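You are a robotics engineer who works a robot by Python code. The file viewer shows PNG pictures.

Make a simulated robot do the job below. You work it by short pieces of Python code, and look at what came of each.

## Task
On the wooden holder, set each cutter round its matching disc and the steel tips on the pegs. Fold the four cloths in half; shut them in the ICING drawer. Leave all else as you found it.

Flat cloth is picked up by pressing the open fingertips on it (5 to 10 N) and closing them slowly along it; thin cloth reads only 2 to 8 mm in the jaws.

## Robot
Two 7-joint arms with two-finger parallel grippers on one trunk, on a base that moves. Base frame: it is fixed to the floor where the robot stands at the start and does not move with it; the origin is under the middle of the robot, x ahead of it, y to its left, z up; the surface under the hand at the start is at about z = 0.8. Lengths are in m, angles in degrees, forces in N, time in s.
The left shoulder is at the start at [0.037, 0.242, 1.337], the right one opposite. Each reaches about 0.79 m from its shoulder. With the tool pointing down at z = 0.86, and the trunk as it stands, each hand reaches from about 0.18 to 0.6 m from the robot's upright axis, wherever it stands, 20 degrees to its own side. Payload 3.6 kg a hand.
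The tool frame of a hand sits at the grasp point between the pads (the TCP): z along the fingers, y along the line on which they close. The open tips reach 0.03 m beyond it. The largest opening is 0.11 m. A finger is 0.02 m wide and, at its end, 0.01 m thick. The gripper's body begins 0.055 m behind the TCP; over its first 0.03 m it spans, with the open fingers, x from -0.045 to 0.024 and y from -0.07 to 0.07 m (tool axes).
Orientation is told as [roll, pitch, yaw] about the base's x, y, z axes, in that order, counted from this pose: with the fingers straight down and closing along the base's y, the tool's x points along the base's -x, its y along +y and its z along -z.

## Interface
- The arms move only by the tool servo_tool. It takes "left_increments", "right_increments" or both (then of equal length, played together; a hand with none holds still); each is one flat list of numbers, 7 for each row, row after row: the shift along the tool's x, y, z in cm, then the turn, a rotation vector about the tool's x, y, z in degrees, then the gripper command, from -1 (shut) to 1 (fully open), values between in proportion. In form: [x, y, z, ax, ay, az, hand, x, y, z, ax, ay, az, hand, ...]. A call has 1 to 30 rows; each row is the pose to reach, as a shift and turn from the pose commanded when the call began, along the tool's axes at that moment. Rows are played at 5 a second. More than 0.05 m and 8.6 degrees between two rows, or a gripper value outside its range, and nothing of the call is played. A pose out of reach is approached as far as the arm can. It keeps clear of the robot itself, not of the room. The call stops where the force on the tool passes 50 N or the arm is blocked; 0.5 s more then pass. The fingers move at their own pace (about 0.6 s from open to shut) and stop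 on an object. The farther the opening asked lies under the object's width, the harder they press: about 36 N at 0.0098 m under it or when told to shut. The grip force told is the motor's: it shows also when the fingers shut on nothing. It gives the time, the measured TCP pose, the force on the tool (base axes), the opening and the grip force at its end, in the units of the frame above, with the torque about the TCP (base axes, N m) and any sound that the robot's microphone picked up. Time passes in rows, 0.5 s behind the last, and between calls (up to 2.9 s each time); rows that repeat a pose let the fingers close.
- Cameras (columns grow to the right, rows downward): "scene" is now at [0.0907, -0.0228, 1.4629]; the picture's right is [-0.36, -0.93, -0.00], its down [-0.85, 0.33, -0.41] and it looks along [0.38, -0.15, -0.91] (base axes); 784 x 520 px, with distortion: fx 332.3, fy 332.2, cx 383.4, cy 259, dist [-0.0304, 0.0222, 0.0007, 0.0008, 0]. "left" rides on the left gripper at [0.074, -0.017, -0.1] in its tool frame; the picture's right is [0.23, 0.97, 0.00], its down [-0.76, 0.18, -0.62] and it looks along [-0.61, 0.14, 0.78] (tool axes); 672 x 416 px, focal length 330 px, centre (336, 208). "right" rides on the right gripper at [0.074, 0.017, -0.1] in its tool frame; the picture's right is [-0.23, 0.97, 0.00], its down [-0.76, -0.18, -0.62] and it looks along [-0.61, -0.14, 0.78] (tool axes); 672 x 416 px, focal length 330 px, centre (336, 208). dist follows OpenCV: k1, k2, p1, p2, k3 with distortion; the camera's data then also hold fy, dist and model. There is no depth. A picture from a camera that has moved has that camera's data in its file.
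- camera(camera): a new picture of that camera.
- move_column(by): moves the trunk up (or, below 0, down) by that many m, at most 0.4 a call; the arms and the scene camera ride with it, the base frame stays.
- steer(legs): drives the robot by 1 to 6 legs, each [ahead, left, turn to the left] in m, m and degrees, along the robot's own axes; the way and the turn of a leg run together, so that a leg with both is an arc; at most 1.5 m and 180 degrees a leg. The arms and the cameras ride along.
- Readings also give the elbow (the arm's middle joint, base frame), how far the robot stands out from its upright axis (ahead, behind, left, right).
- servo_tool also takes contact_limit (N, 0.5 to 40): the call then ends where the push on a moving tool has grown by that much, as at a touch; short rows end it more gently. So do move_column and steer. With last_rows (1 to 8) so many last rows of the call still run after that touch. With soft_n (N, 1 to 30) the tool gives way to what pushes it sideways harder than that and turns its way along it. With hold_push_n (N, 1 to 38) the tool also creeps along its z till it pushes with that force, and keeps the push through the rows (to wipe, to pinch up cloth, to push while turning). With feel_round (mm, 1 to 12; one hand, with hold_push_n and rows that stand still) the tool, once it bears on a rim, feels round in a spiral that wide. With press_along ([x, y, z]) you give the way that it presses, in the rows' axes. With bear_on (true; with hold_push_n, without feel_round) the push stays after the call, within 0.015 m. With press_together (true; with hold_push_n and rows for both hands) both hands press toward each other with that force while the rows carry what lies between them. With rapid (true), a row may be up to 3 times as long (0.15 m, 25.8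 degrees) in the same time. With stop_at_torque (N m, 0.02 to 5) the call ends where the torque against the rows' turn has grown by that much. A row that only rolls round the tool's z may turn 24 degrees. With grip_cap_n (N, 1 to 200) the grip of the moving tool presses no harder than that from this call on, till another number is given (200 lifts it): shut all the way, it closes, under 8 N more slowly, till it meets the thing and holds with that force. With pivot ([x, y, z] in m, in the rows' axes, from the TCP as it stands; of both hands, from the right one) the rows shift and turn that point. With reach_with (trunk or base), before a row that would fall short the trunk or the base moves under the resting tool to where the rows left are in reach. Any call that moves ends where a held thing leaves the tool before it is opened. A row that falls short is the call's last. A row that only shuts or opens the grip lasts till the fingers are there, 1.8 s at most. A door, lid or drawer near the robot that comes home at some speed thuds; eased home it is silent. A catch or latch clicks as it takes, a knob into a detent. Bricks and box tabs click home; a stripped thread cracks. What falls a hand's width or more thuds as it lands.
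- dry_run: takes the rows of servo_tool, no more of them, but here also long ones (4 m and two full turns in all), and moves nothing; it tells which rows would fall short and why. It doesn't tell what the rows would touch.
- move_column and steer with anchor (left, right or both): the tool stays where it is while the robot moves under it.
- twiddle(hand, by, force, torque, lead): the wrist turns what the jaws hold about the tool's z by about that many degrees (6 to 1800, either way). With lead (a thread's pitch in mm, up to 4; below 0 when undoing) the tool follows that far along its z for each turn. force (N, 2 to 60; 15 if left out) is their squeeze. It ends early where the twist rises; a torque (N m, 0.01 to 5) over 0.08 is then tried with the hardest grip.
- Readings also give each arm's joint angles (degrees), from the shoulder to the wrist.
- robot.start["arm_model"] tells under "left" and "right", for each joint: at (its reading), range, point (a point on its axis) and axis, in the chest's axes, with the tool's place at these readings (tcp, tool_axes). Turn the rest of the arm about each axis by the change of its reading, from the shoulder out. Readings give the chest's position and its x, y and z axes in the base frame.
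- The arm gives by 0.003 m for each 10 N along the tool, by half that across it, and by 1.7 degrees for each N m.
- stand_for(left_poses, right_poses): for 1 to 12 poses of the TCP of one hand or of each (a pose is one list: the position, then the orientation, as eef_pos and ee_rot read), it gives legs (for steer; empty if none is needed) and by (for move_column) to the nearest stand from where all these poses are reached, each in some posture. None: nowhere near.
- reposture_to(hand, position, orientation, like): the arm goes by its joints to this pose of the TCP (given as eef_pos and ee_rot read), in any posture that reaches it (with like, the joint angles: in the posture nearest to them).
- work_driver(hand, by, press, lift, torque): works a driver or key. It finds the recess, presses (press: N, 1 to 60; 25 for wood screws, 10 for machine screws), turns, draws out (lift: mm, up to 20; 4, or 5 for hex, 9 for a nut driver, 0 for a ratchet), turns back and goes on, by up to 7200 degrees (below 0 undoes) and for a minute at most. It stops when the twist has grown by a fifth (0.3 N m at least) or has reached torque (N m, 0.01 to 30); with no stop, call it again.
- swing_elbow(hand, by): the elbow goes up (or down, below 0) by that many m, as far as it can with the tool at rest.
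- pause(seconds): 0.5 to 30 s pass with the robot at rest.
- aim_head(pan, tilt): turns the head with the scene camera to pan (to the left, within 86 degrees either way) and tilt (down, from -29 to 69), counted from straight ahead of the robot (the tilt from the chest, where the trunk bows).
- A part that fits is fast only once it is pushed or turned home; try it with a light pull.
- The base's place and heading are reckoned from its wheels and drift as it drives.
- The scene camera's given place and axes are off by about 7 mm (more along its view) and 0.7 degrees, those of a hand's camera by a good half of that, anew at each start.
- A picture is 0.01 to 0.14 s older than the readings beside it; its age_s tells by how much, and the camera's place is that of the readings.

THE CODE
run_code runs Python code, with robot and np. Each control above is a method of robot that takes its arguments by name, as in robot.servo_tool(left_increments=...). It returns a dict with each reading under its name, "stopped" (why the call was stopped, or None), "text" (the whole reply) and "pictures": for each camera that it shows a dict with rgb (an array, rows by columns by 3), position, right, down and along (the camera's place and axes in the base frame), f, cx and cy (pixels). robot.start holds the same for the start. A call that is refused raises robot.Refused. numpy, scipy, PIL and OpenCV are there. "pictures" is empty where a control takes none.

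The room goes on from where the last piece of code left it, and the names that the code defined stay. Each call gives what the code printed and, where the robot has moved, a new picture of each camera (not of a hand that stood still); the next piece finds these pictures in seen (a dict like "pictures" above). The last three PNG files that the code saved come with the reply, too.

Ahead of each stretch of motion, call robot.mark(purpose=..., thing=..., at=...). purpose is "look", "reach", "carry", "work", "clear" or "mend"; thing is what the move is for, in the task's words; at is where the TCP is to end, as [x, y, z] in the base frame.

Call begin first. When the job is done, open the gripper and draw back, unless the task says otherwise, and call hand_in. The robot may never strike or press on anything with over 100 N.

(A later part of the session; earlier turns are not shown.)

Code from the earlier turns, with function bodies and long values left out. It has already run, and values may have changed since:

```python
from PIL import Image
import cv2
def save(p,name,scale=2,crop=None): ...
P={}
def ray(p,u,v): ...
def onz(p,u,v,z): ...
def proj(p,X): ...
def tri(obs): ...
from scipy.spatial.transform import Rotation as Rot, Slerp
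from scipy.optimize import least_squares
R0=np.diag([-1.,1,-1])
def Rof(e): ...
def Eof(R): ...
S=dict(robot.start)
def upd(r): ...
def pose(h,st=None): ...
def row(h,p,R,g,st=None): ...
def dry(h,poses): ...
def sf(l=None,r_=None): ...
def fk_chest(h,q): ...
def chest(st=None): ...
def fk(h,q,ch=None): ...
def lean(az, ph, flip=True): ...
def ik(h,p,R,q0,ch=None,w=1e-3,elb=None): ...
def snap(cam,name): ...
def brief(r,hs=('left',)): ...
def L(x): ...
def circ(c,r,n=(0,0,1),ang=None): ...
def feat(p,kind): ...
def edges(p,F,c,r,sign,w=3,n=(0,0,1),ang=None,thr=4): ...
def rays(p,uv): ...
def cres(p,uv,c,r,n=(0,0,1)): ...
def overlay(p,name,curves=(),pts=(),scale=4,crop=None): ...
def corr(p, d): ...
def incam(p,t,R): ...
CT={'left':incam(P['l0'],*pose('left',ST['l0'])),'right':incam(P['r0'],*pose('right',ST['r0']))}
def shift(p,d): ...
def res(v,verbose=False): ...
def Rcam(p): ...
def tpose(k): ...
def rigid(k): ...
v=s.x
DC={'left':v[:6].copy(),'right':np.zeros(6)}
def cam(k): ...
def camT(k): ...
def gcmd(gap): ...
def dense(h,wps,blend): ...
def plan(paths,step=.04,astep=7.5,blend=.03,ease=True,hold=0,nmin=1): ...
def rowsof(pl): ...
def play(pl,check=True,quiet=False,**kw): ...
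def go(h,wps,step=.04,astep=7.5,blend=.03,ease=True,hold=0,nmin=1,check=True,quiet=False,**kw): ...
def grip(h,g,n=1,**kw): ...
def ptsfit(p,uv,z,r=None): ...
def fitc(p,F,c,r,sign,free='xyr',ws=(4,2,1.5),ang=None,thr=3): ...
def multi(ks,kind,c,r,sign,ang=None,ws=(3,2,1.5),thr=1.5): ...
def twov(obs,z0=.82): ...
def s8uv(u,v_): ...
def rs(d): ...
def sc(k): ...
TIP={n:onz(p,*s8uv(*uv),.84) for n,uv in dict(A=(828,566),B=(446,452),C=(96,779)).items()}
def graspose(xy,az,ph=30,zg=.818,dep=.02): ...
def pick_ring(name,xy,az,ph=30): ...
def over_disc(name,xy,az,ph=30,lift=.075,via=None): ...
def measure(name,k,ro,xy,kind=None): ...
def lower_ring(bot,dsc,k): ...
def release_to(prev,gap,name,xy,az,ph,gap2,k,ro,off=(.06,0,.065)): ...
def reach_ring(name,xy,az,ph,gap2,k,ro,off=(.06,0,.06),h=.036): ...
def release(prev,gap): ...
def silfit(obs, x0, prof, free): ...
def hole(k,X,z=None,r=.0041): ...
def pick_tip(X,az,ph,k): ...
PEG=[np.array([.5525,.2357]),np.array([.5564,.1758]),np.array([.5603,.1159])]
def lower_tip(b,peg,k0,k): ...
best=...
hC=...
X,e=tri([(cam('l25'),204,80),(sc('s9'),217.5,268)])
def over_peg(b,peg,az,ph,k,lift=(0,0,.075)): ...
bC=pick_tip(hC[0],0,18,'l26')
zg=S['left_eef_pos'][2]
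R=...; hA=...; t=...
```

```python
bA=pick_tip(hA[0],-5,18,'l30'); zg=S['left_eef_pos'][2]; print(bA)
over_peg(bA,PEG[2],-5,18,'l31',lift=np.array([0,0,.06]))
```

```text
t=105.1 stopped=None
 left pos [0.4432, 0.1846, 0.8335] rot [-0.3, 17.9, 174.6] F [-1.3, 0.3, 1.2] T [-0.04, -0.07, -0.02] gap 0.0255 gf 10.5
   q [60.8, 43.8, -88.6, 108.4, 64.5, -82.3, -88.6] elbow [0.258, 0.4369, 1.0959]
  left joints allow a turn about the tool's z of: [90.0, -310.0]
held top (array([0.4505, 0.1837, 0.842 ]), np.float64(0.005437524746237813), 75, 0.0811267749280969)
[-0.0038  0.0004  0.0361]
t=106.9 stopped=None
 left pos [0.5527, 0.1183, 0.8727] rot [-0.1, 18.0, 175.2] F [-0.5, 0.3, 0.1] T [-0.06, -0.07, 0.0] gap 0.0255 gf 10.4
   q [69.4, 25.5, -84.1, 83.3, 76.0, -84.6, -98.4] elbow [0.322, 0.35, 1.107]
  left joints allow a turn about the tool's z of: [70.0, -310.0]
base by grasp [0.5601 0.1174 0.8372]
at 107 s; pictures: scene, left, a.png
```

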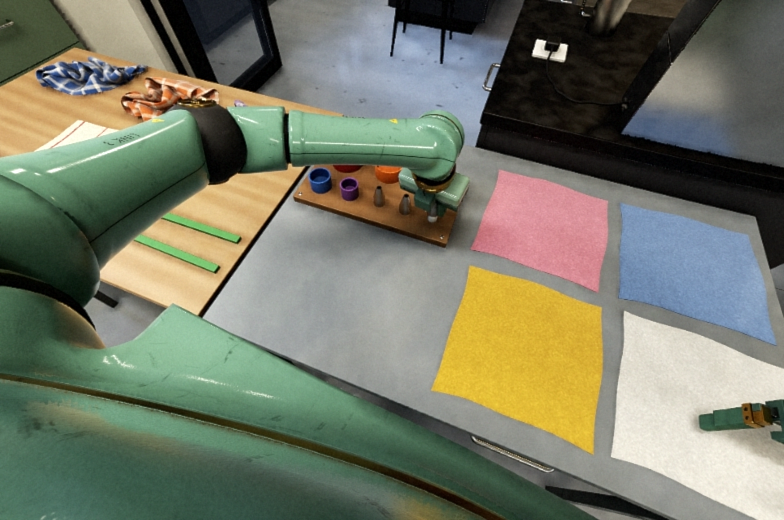

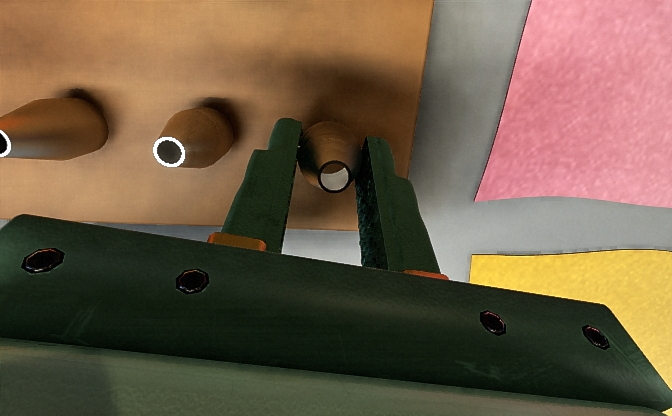

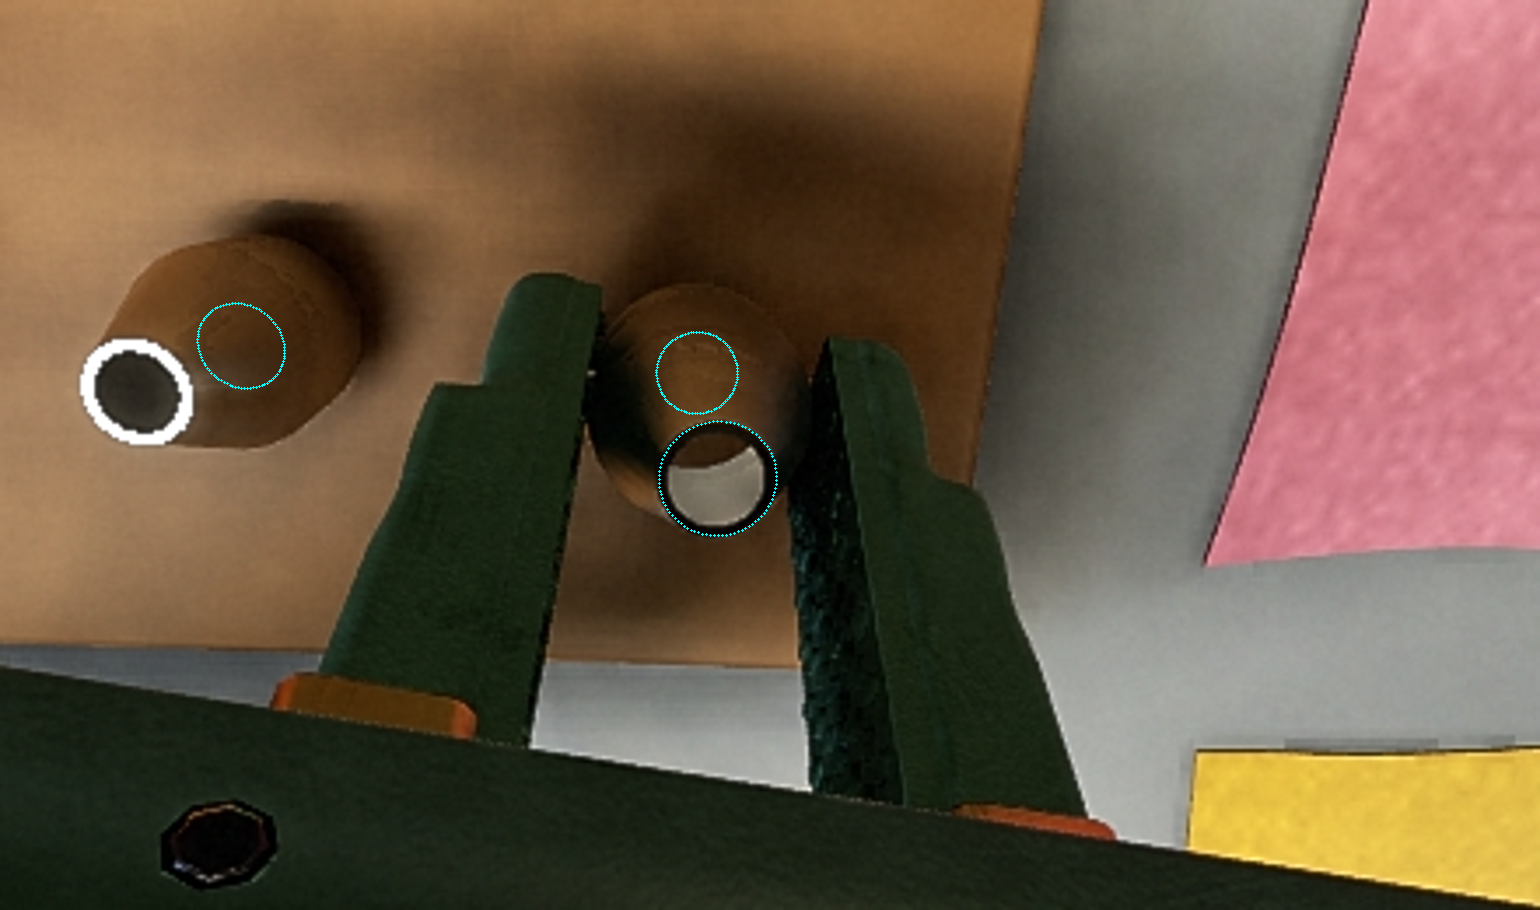

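```python
lower_tip(bA,PEG[2]+[.0002,.0002],'l31','l32')
def ortho(p,x0,x1,y0,y1,z=.798,res=.0006):
    xs=np.arange(x1,x0,-res); ys=np.arange(y1,y0,-res); X,Y=np.meshgrid(xs,ys,indexing='ij')
    pts=np.stack([X.ravel(),Y.ravel(),np.full(X.size,z)],1); uv=proj(p,pts); front=((pts-p['position'])@p['along'])>0.01; uv[~front]=-10
    return cv2.remap(p['rgb'],(uv[:,0]-.5).reshape(X.shape).astype(np.float32),(uv[:,1]-.5).reshape(X.shape).astype(np.float32),cv2.INTER_CUBIC)
def osave(p,name,x0,x1,y0,y1,z=.798,res=.0006,grid=.05):
    im=ortho(p,x0,x1,y0,y1,z,res).copy()
    for x in np.arange(np.ceil(x0/grid)*grid,x1,grid):
        v_=int((x1-x)/res); cv2.putText(im,'%.2f'%x,(2,v_+4),0,.45,(255,0,0),1)
        for y in np.arange(np.ceil(y0/grid)*grid,y1,grid):
            u=int((y1-y)/res); cv2.drawMarker(im,(u,v_),(255,0,0),cv2.MARKER_CROSS,7,1)
    for y in np.arange(np.ceil(y0/grid)*grid,y1,grid): cv2.putText(im,'%.2f'%y,(int((y1-y)/res)-20,12),0,.45,(255,0,0),1)
    Image.fromarray(im).save(name)
osave(sc('s6'),'b.png',.18,.93,-.62,.12)
```

```text
shift [ 0.0003 -0.0006  0.    ]
t=109.0 stopped=stopped in row 8 (left hand): the force on the tool changed by as much as was asked; the commanded pose now lies on the row's line, as far along as the tool got
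 left pos [0.5531, 0.1168, 0.8518] rot [0.0, 18.1, 175.2] F [-0.5, 0.2, -0.2] T [-0.03, -0.07, -0.01] gap 0.0253 gf 10.3
   q [67.4, 24.2, -84.5, 80.3, 73.3, -81.6, -100.1] elbow [0.3191, 0.3431, 1.0969]
  left joints allow a turn about the tool's z of: [70.0, -310.0] | stopped in row 8 (left hand): the force on the tool changed by as much as was asked; the commanded pose now lies on the row's line, as far along as the tool got
rise 0.018299999999999983
at 109 s; pictures: scene, left, a.png, b.png
```

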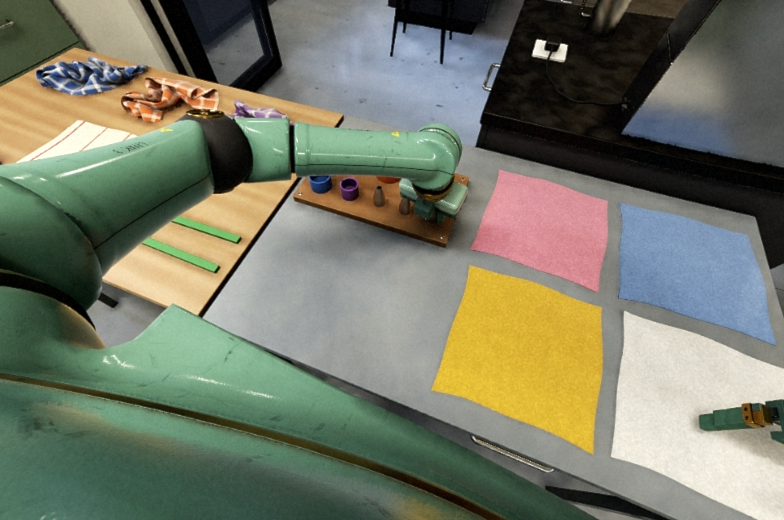

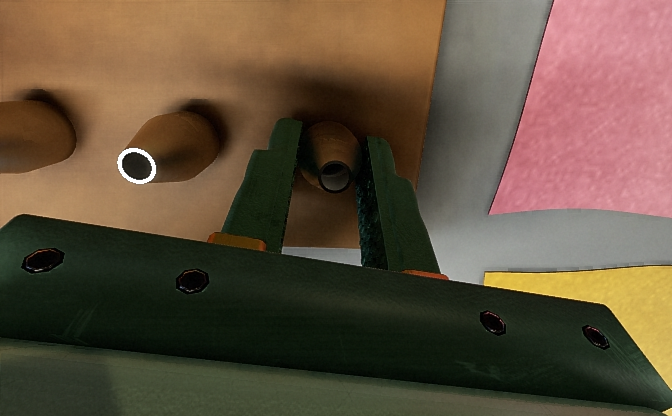

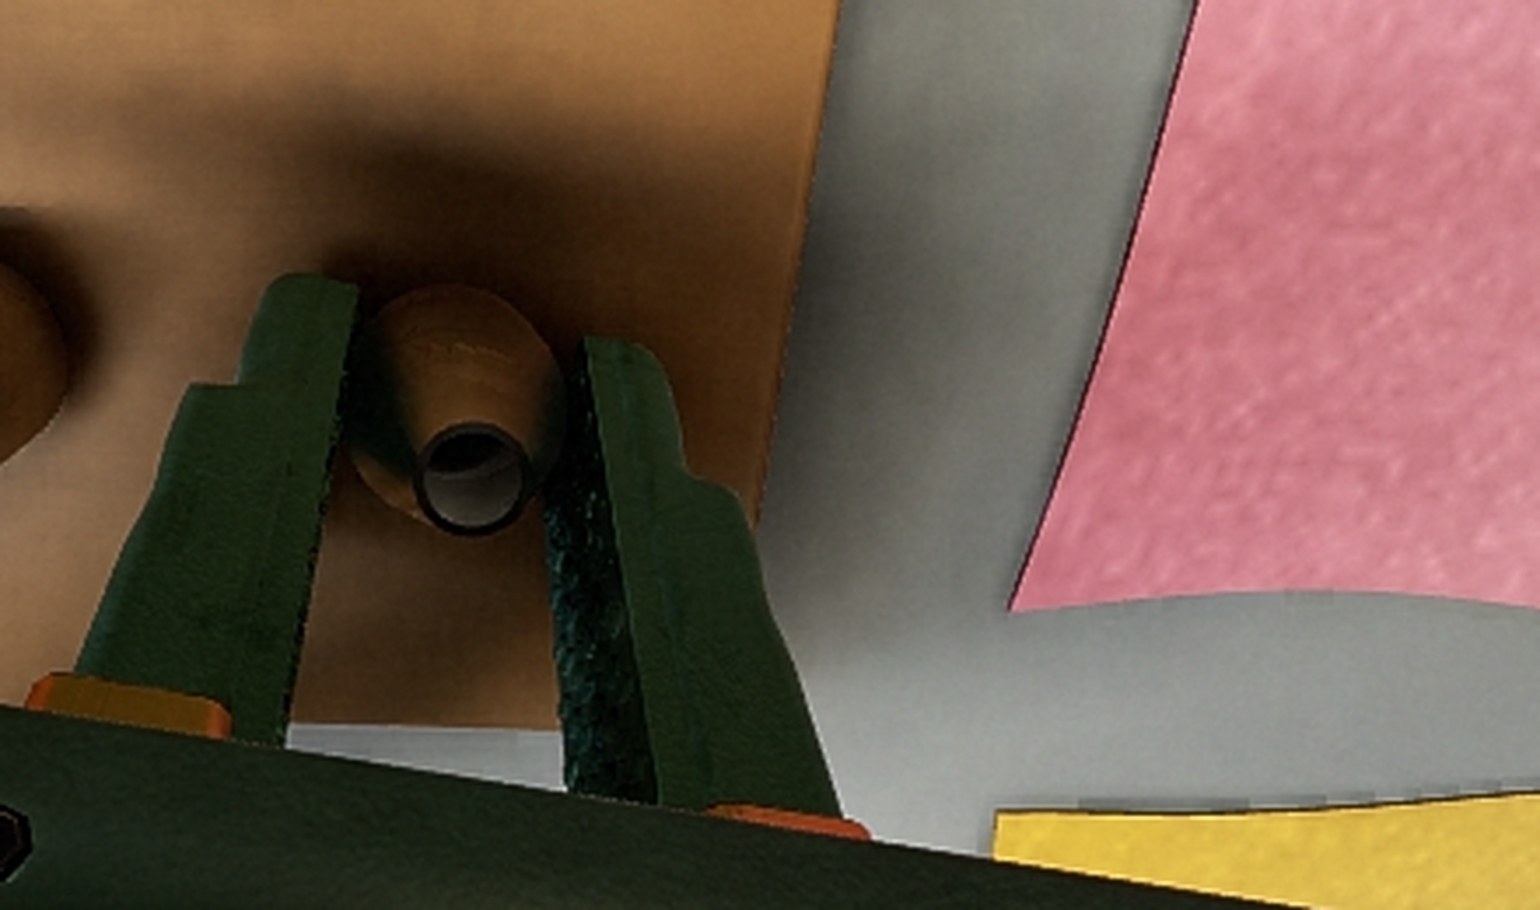

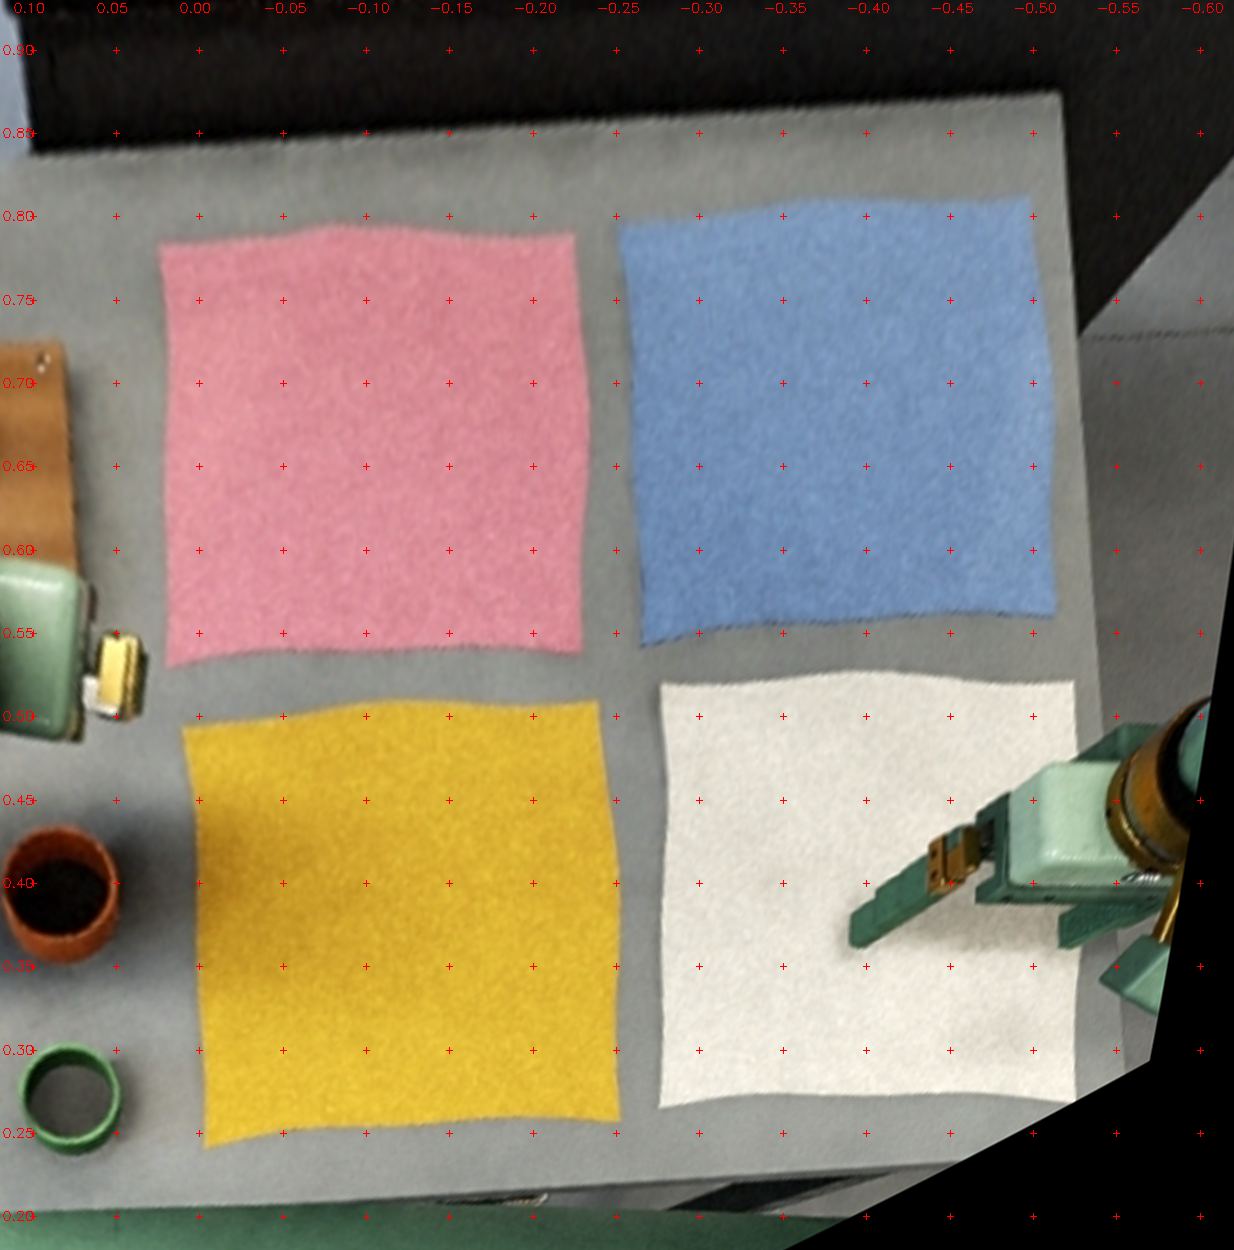

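```python
t,R=pose('left'); release('steel tip',.038)
go('left',[(t+[0,0,.065],R),(np.array([.43,.20,.96]),lean(0,18),gcmd(.05))],blend=.035)
snap('scene','s11'); save(P['s11'],'a.png',6,crop=(285,125,485,255))
robot.mark(purpose='look',thing='ICING drawer',at=[.13,.2,.96])
r=brief(robot.steer(legs=[[-0.30,0,0]]),('left','right')); print(S['robot x, y, heading'],S['stands out'])
upd(robot.aim_head(pan=-5,tilt=50)); snap('scene','s12'); save(P['s12'],'b.png',2)
```

```text
t=111.1 stopped=None
 left pos [0.4305, 0.2007, 0.9605] rot [0.3, 18.1, -180.0] F [-0.2, 0.4, 0.0] T [-0.06, -0.03, -0.03] gap 0.0494 gf 0.2
   q [74.1, 51.6, -84.2, 124.9, 85.7, -99.7, -75.2] elbow [0.2601, 0.468, 1.1591]
  left joints allow a turn about the tool's z of: [90.0, -240.0]
t=113.5 stopped=None
 left pos [0.1335, 0.1992, 0.9608] rot [0.2, 18.0, 179.8] F [-0.4, 0.0, 0.1] T [-0.01, -0.06, -0.01] gap 0.0494 gf 0.1
   q [74.2, 51.4, -84.2, 124.7, 85.9, -99.8, -75.1] elbow [-0.035, 0.467, 1.159]
 right pos [0.0664, -0.4408, 0.8593] rot [-0.3, 0.0, 0.3] F [0.1, 0.2, -0.1] T [0.0, 0.02, -0.02] gap 0.11 gf 0.1
   q [55.1, 78.5, -78.9, 105.2, 94.7, -76.0, 50.7] elbow [-0.1701, -0.541, 1.182]
[-0.2949, 0.0018, -0.3] [0.49, 0.3, 0.53, 0.6]
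at 115 s; pictures: scene, right, left, a.png, b.png
```

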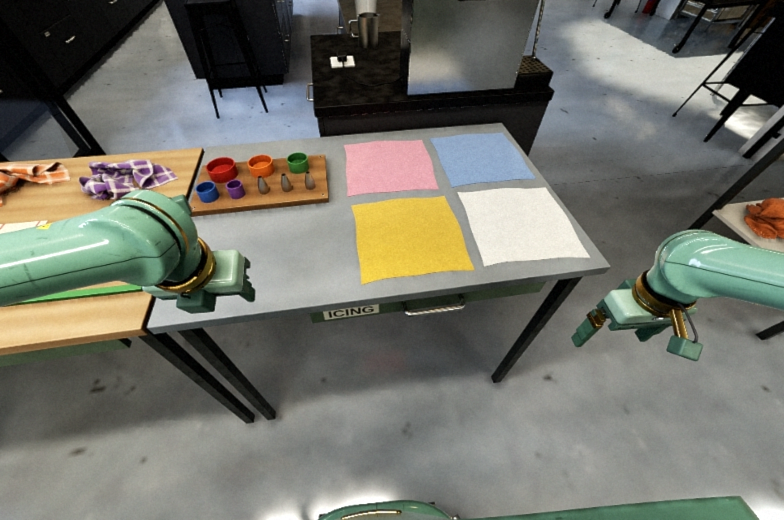

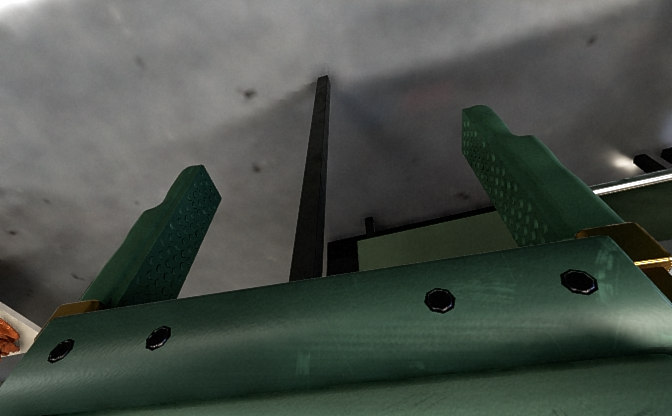

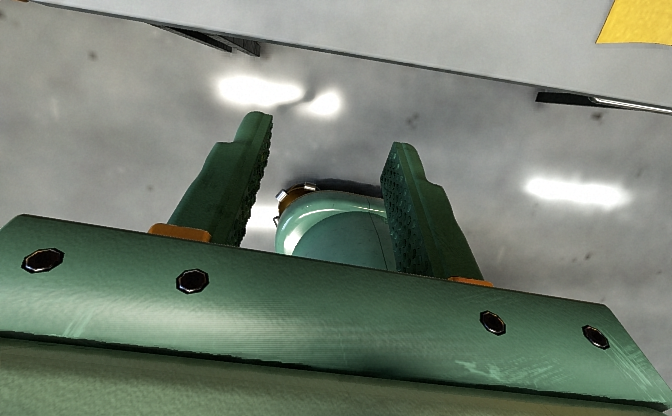

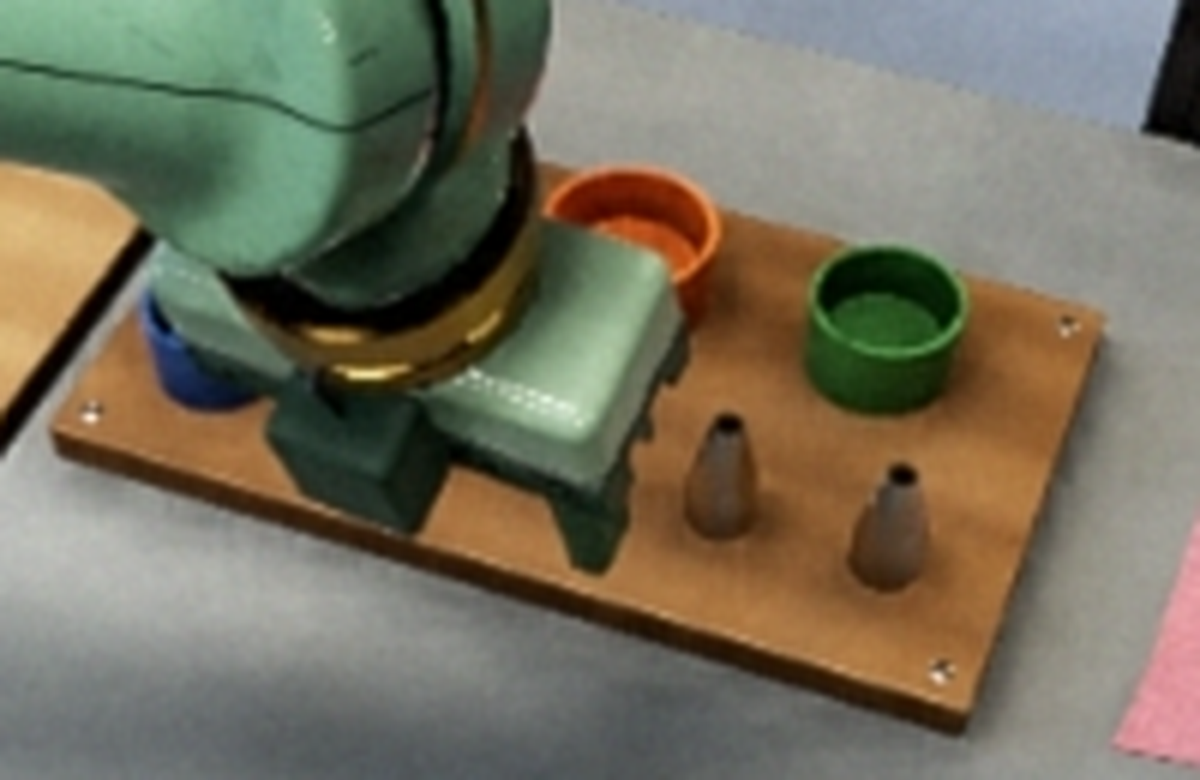

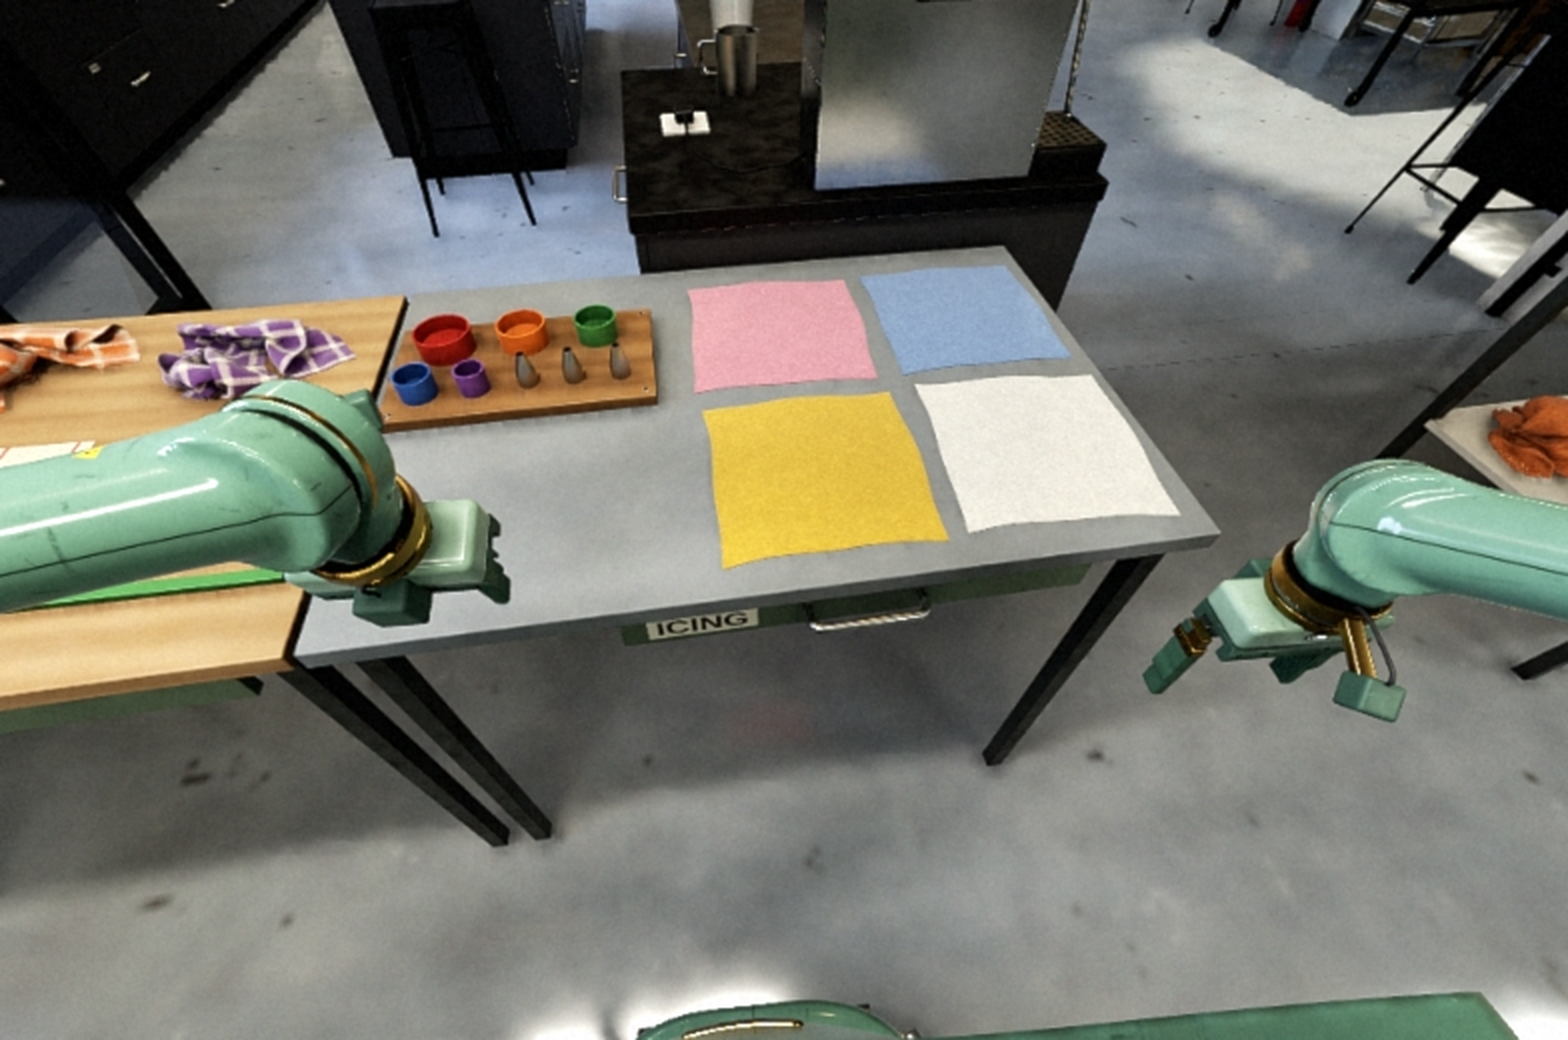

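```python
snap('right','r1'); snap('left','l33')
p=sc('s12')
save(P['s12'],'a.png',5,crop=(290,240,620,350))
save(P['r1'],'b.png',4,crop=(300,90,672,290))
for n,uv in dict(yfl=(702,410),yfr=(890,391),ynr=(948,540),ynl=(723,569),wfl=(915,384),wfr=(1092,374),wnr=(1180,516),wnl=(968,532),pfl=(688,288),pfr=(844,279),pnr=(876,378),pnl=(695,393),bfl=(860,276),bfr=(1008,264),bnr=(1070,358),bnl=(903,374),tnr=(1219,533),tnl=(297,655),tfr=(1003,245)).items():
    print(n,onz(p,uv[0]/2,uv[1]/2,.798))
print('legs',onz(p,992/2,765/2,0),onz(p,542/2,838/2,0),onz(p,497/2,845/2,0))
print('handle L',tri([(p,815/2,627/2),(sc('s7'),473,438.5)]),'R',tri([(p,926/2,613/2),(sc('s7'),551,470.5)]))
a=Image.fromarray(P['r0']['rgb']).crop((165,145,265,245)).resize((800,800),Image.BICUBIC)
b=Image.fromarray(P['r0']['rgb']).crop((430,90,530,190)).resize((800,800),Image.BICUBIC)
im=Image.new('RGB',(1600,800)); im.paste(a,(0,0)); im.paste(b,(800,0)); im.save('c.png')
```

```text
yfl [0.4981 0.0137 0.798 ]
yfr [ 0.5127 -0.2377  0.798 ]
ynr [ 0.2593 -0.2478  0.798 ]
ynl [ 0.2437 -0.0005  0.798 ]
wfl [ 0.524  -0.2745  0.798 ]
wfr [ 0.5234 -0.5235  0.798 ]
wnr [ 0.2682 -0.5201  0.798 ]
wnl [ 0.2681 -0.2729  0.798 ]
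pfl [0.7905 0.027  0.798 ]
pfr [ 0.7932 -0.2231  0.798 ]
pnr [ 0.5414 -0.2244  0.798 ]
pnl [0.533 0.022 0.798]
bfl [ 0.7998 -0.2504  0.798 ]
bfr [ 0.815  -0.5019  0.798 ]
bnr [ 0.5608 -0.5068  0.798 ]
bnl [ 0.5465 -0.2631  0.798 ]
tnr [ 0.2406 -0.5516  0.798 ]
tnl [0.1806 0.4169 0.798 ]
tfr [ 0.8765 -0.5137  0.798 ]
legs [ 0.2642 -0.5142  0.    ] [0.2082 0.3926 0.    ] [0.2032 0.4775 0.    ]
handle L (array([ 0.217 , -0.1009,  0.7077]), [np.float64(1.1), np.float64(1.1)]) R (array([ 0.2268, -0.2349,  0.7022]), [np.float64(1.8), np.float64(1.8)])
at 115 s; pictures: a.png, b.png, c.png
```

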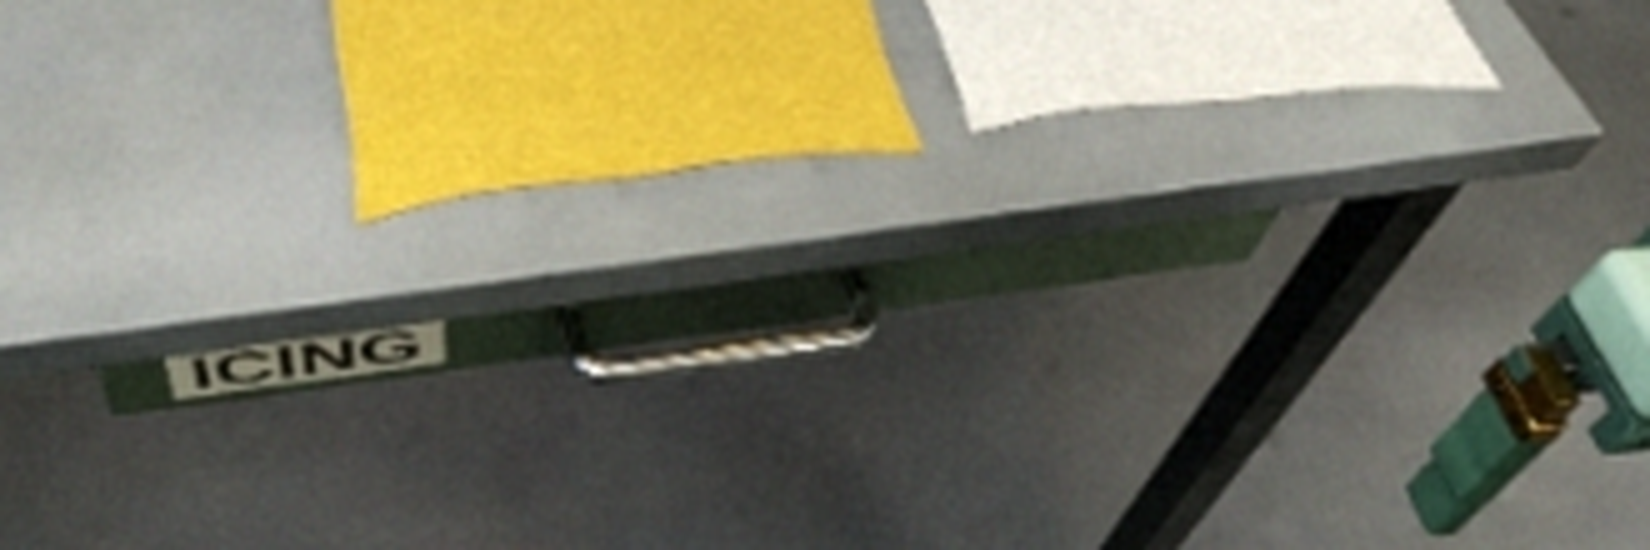

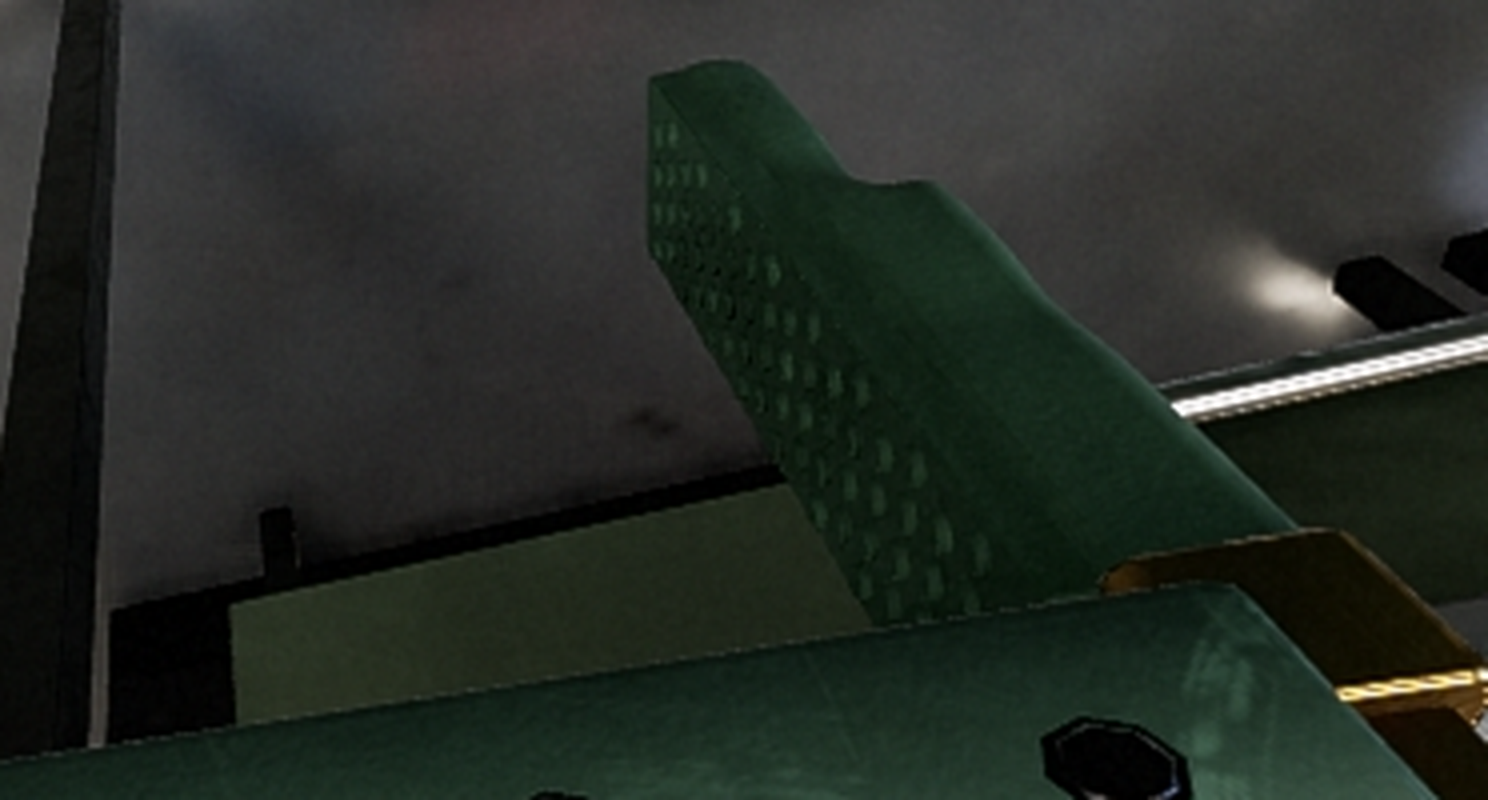

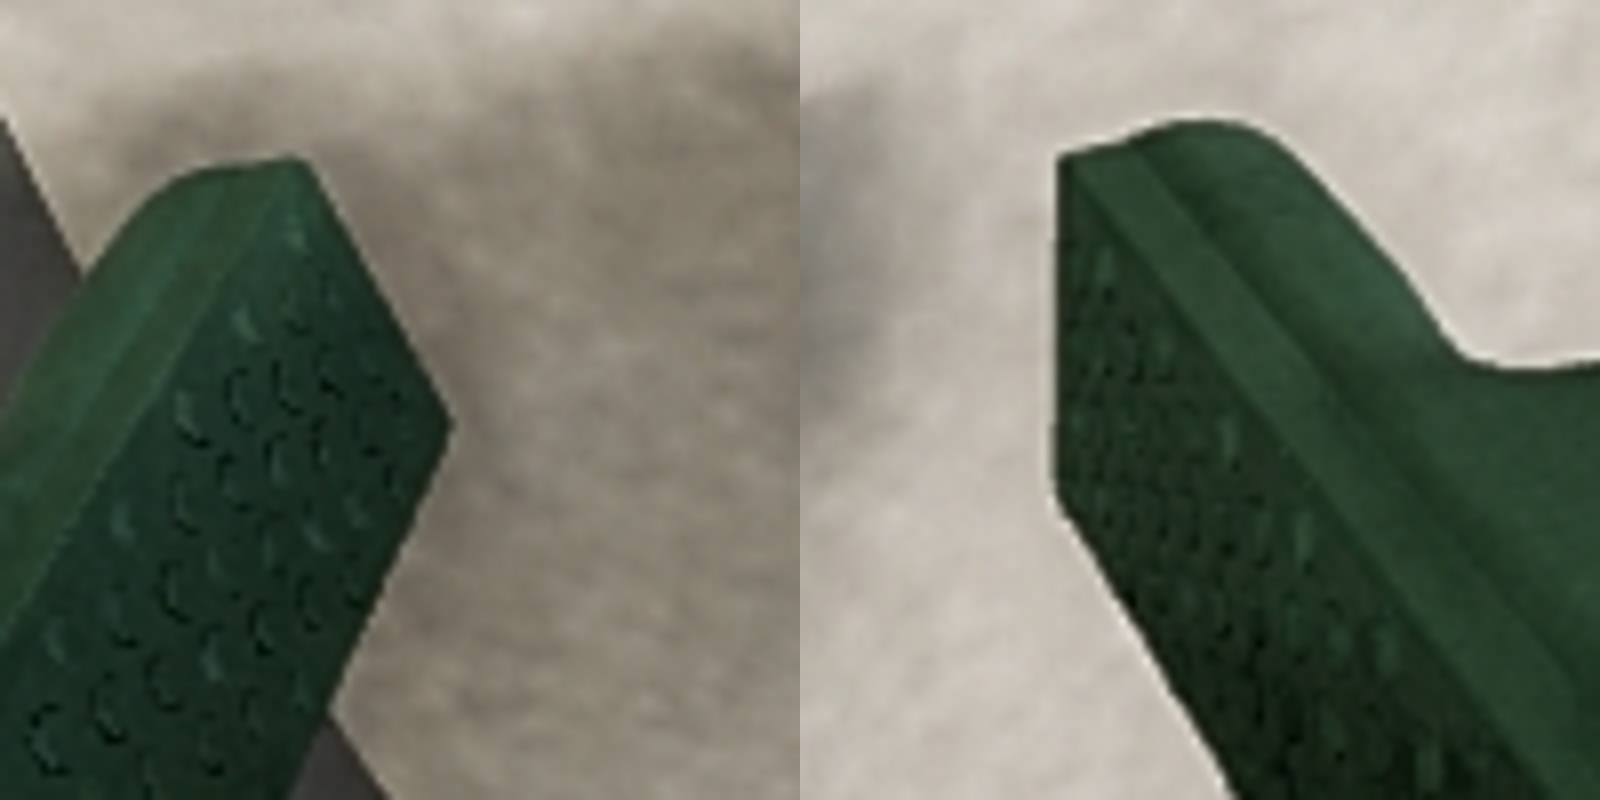

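```python
geo=v[6:13].copy()
def dark_center(p,u,v_,r=16):
    l=feat(p,'lum')[int(v_)-r:int(v_)+r+1,int(u)-r-6:int(u)+r+7]; g=p['rgb'][int(v_)-r:int(v_)+r+1,int(u)-r-6:int(u)+r+7].astype(float)
    m=((g[...,1]-g[...,0])<6).astype(np.uint8); m=cv2.morphologyEx(m,cv2.MORPH_CLOSE,np.ones((3,3))); n,lab,st,cen=cv2.connectedComponentsWithStats(m); i=1+st[1:,4].argmax()
    return cen[i]+[int(u)-r-6+.5,int(v_)-r+.5]
scrR=np.array([dark_center(P['r0'],*a) for a in [(61,350),(158,338),(439.5,301),(579,282)]]); print(scrR)
fingR=np.array([(202.3,164.8),(221.6,198.1),(462.3,109.6),(461.9,152.1)])
def resR(d):
    w,g,zt,xs,zs,a,b=geo; ct=corr(CT['right'],d)
    return np.concatenate([(proj(ct,[[w,-g,zt],[-w,-g,zt],[w,g,zt],[-w,g,zt]])-fingR).ravel()/.7,(proj(ct,[[xs,-b,zs],[xs,-a,zs],[xs,a,zs],[xs,b,zs]])-scrR).ravel(),d[:3]/[.003,.003,.005],d[3:]/.35])
s=least_squares(resR,np.zeros(6),x_scale='jac'); DC['right']=s.x; print(s.x,s.fun.round(1))
TY=3.55; U=np.array([np.cos(np.radians(TY)),np.sin(np.radians(TY)),0]); V=np.array([-U[1],U[0],0]); Z=np.array([0,0,1.]); O=np.array([.2168,-.168,0])
def T(u,v_,z): return O+u*U+v_*V+z*Z     # table frame: u into the table from its front edge, v to the left of the handle
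def toT(X): d=np.array(X)-O; return np.array([d@U,d@V,d[2]])
def onu(p,uv,u):
    o,d=ray(p,*uv); return toT(o+d*((T(u,0,0)-o)@U)/(d@U))
p=sc('s12'); f5=lambda a,b:(290+a/5,240+b/5)
X,e=tri([(p,*f5(1248,260)),(cam('r1'),300+230/4,90+604/4)]); print('front lower right',toT(X),e); uf=toT(X)[0]
for n,uv in dict(ll=(113,415),lr=(1248,260),hl_root=(563,315),hr_root=(855,278)).items(): print(n,onu(p,f5(*uv),uf))
print('table lower edge',onu(p,f5(1570,168),0),'top',onu(p,f5(1600,132),0))
X,e=tri([(p,*f5(700,356)),(cam('r1'),300+1400/4,90+358/4)]); print('bar',toT(X),e)
print('other table leg',onz(p,1522/2,672/2,0), 'shelf',onz(p,1426/2,424/2,.25))
```

```text
[[ 61.0106 350.9965]
 [158.2644 338.1351]
 [439.762  300.6606]
 [579.089  282.0685]]
[ 0.0026  0.      0.0065  0.0358  0.0831 -0.1779] [ 0.3 -0.8  0.1  0.9 -0.1 -0.4  0.   0.2 -0.2  0.2  0.4  0.  -0.1 -0.
 -0.1 -0.   0.9  0.   1.3  0.1  0.2 -0.5]
front lower right [ 0.0435 -0.2943  0.6586] [np.float64(3.2), np.float64(3.2)]
ll [0.0435 0.2916 0.6549]
lr [ 0.0435 -0.2949  0.6533]
hl_root [0.0435 0.071  0.6913]
hr_root [ 0.0435 -0.075   0.6888]
table lower edge [-0.     -0.3858  0.7714] top [-0.     -0.3855  0.7981]
bar [0.0229 0.0065 0.6768] [np.float64(3.3), np.float64(3.3)]
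other table leg [ 0.3598 -1.7613  0.    ] shelf [ 0.9091 -1.7638  0.25  ]
at 115 s; pictures: none, as the robot has not moved
```

```python
def Rp(h,yaw=TY,ln=0):
    return Rot.from_euler('z',yaw,degrees=True).as_matrix()@Rot.from_euler('y',-ln,degrees=True).as_matrix()@Rot.from_euler('z',-90 if h=='left' else 90,degrees=True).as_matrix()@R0
def leg_to(xy,hd):
    x,y,h0=S['robot x, y, heading']; dth=hd-h0; a=np.radians(h0+dth/2); d=np.array(xy[:2])-[x,y]
    return [float(d[0]*np.cos(a)+d[1]*np.sin(a)),float(-d[0]*np.sin(a)+d[1]*np.cos(a)),float(dth)]
def baseT():
    x,y,h=S['robot x, y, heading']; return toT([x,y,0])[:2],h-TY
print('white centre',toT([.396,-.398,0]),'yellow',toT([.3785,-.118,0]),'pink',toT([.6645,-.1,0]),'blue',toT([.6805,-.3805,0]))
robot.mark(purpose='reach',thing='ICING drawer handle',at=L(T(-.005,0,.705)))
lg=leg_to(T(-.50,-.225,0),TY); print(lg)
r=brief(robot.steer(legs=[lg]),('left','right')); print(S['robot x, y, heading'],baseT())
Rh=Rp('left',TY,72); pre=T(.01,0,.70)-0.095*Rh[:,2]
pl=plan({'left':[(pre+[-.01,0,.06],Rp('left',TY,62),gcmd(.055)),(pre,Rh)]})
print(len(pl['left']),robot.dry_run(**rowsof(pl))['text'])
q,e,a,el=ik('left',pre,Rh,S['left_joint angles']); print(q.round(0),e,el)
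for d in (0.085,-.1,-.22):
    q,e,a,el=ik('left',pre+d*U,Rh,q); print(q.round(0),e,el)
```

```text
white centre [ 0.1646 -0.2407  0.    ] yellow [0.1645 0.0399 0.    ] pink [0.4511 0.0401 0.    ] blue [ 0.4497 -0.2408  0.    ]
[0.014519267090723667, -0.4259110540458306, 3.8499999999999996]
t=118.2 stopped=None
 left pos [0.1487, -0.2027, 0.9605] rot [0.2, 17.9, -176.7] F [-0.3, -0.1, 0.1] T [0.0, -0.04, 0.01] gap 0.0494 gf 0.2
   q [74.2, 51.4, -84.2, 124.7, 85.9, -99.8, -75.1] elbow [-0.0372, 0.0552, 1.1589]
 right pos [0.121, -0.8454, 0.8586] rot [-0.2, 0.0, 3.8] F [0.1, 0.2, -0.2] T [-0.02, 0.01, -0.01] gap 0.11 gf 0.1
   q [55.1, 78.5, -79.0, 105.2, 94.7, -76.0, 50.7] elbow [-0.109, -0.96, 1.1821]
[-0.269, -0.4238, 3.2] (array([-0.5007, -0.2252]), -0.34999999999999964)
17 every row is in reach
[  39.   38. -107.   84.  -27.  -84.   67.] 5.010064483173852e-06 [-0.0997 -0.007   1.0101]
[  46.   31. -107.   71.  -26.  -72.   66.] 7.785382635245673e-07 [-0.0592 -0.0334  1.0174]
[  28.   41. -106.   93.  -31.  -97.   70.] 1.0181235763018178e-06 [-0.1512  0.0076  0.9992]
[  13.   42. -106.   94.  -36. -111.   76.] 4.125585680748013e-07 [-0.2158  0.0068  0.9874]
at 118 s; pictures: scene, right, left
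```

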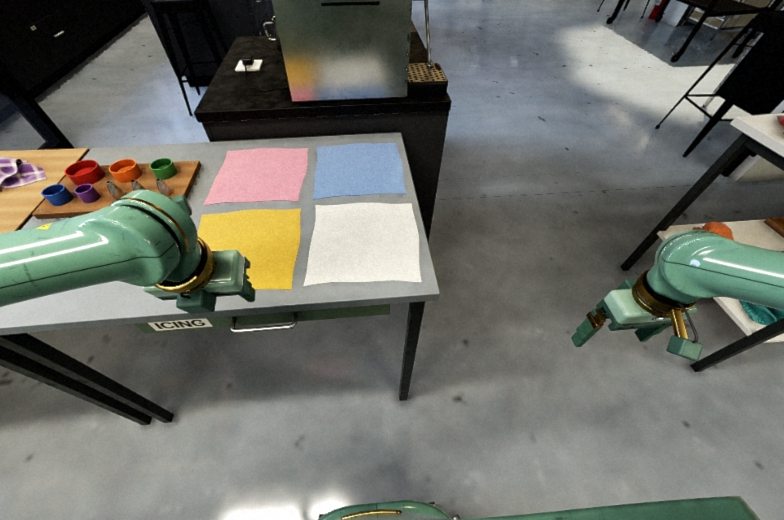

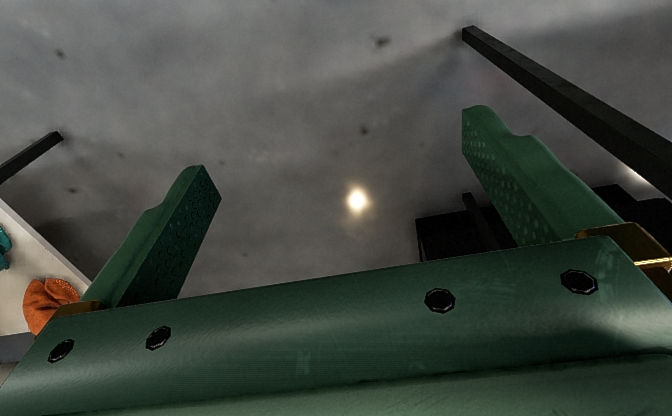

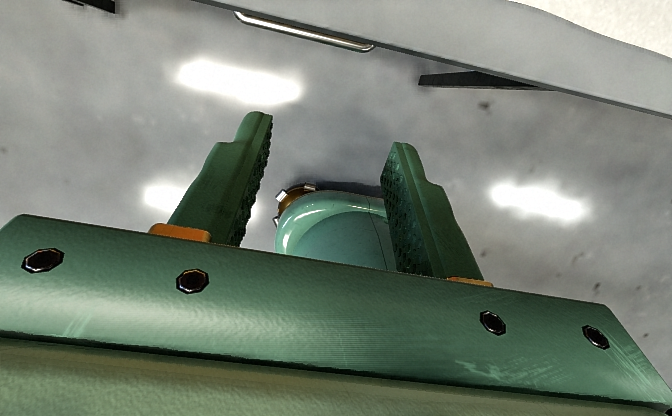

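```python
snap('scene','s13'); snap('left','l34'); p=sc('s13')
for n,uv in dict(tnr=(439.5,293.5),wnr=(421,282),wnl=(303.5,286),wfr=(414,203),ynr=(291,289)).items(): print(n,toT(onz(p,*uv,.798)))
print('edge by hand cam',[toT(onz(cam('l34'),*uv,.798)) for uv in [(240,7),(460,64),(660,115)]])
play(pl)
snap('left','l35'); save(P['l35'],'a.png',2.3)
```

```text
tnr [ 0.0015 -0.3897  0.798 ]
wnr [ 0.0341 -0.3564  0.798 ]
wnl [ 0.0474 -0.1079  0.798 ]
wfr [ 0.2861 -0.3803  0.798 ]
ynr [ 0.0421 -0.0821  0.798 ]
edge by hand cam [array([0.0024, 0.0398, 0.798 ]), array([ 0.0012, -0.1294,  0.798 ]), array([ 0.0004, -0.3163,  0.798 ])]
t=122.0 stopped=None
 left pos [0.1361, -0.1731, 0.7291] rot [72.0, 0.0, -86.5] F [-0.4, 0.5, 0.2] T [-0.06, 0.04, -0.08] gap 0.0555 gf 0.0
   q [13.1, 36.4, -66.5, 84.7, -52.3, -60.6, 46.2] elbow [-0.1911, -0.0158, 0.9731]
  left joints allow a turn about the tool's z of: [260.0, -140.0]
at 122 s; pictures: scene, left, a.png
```

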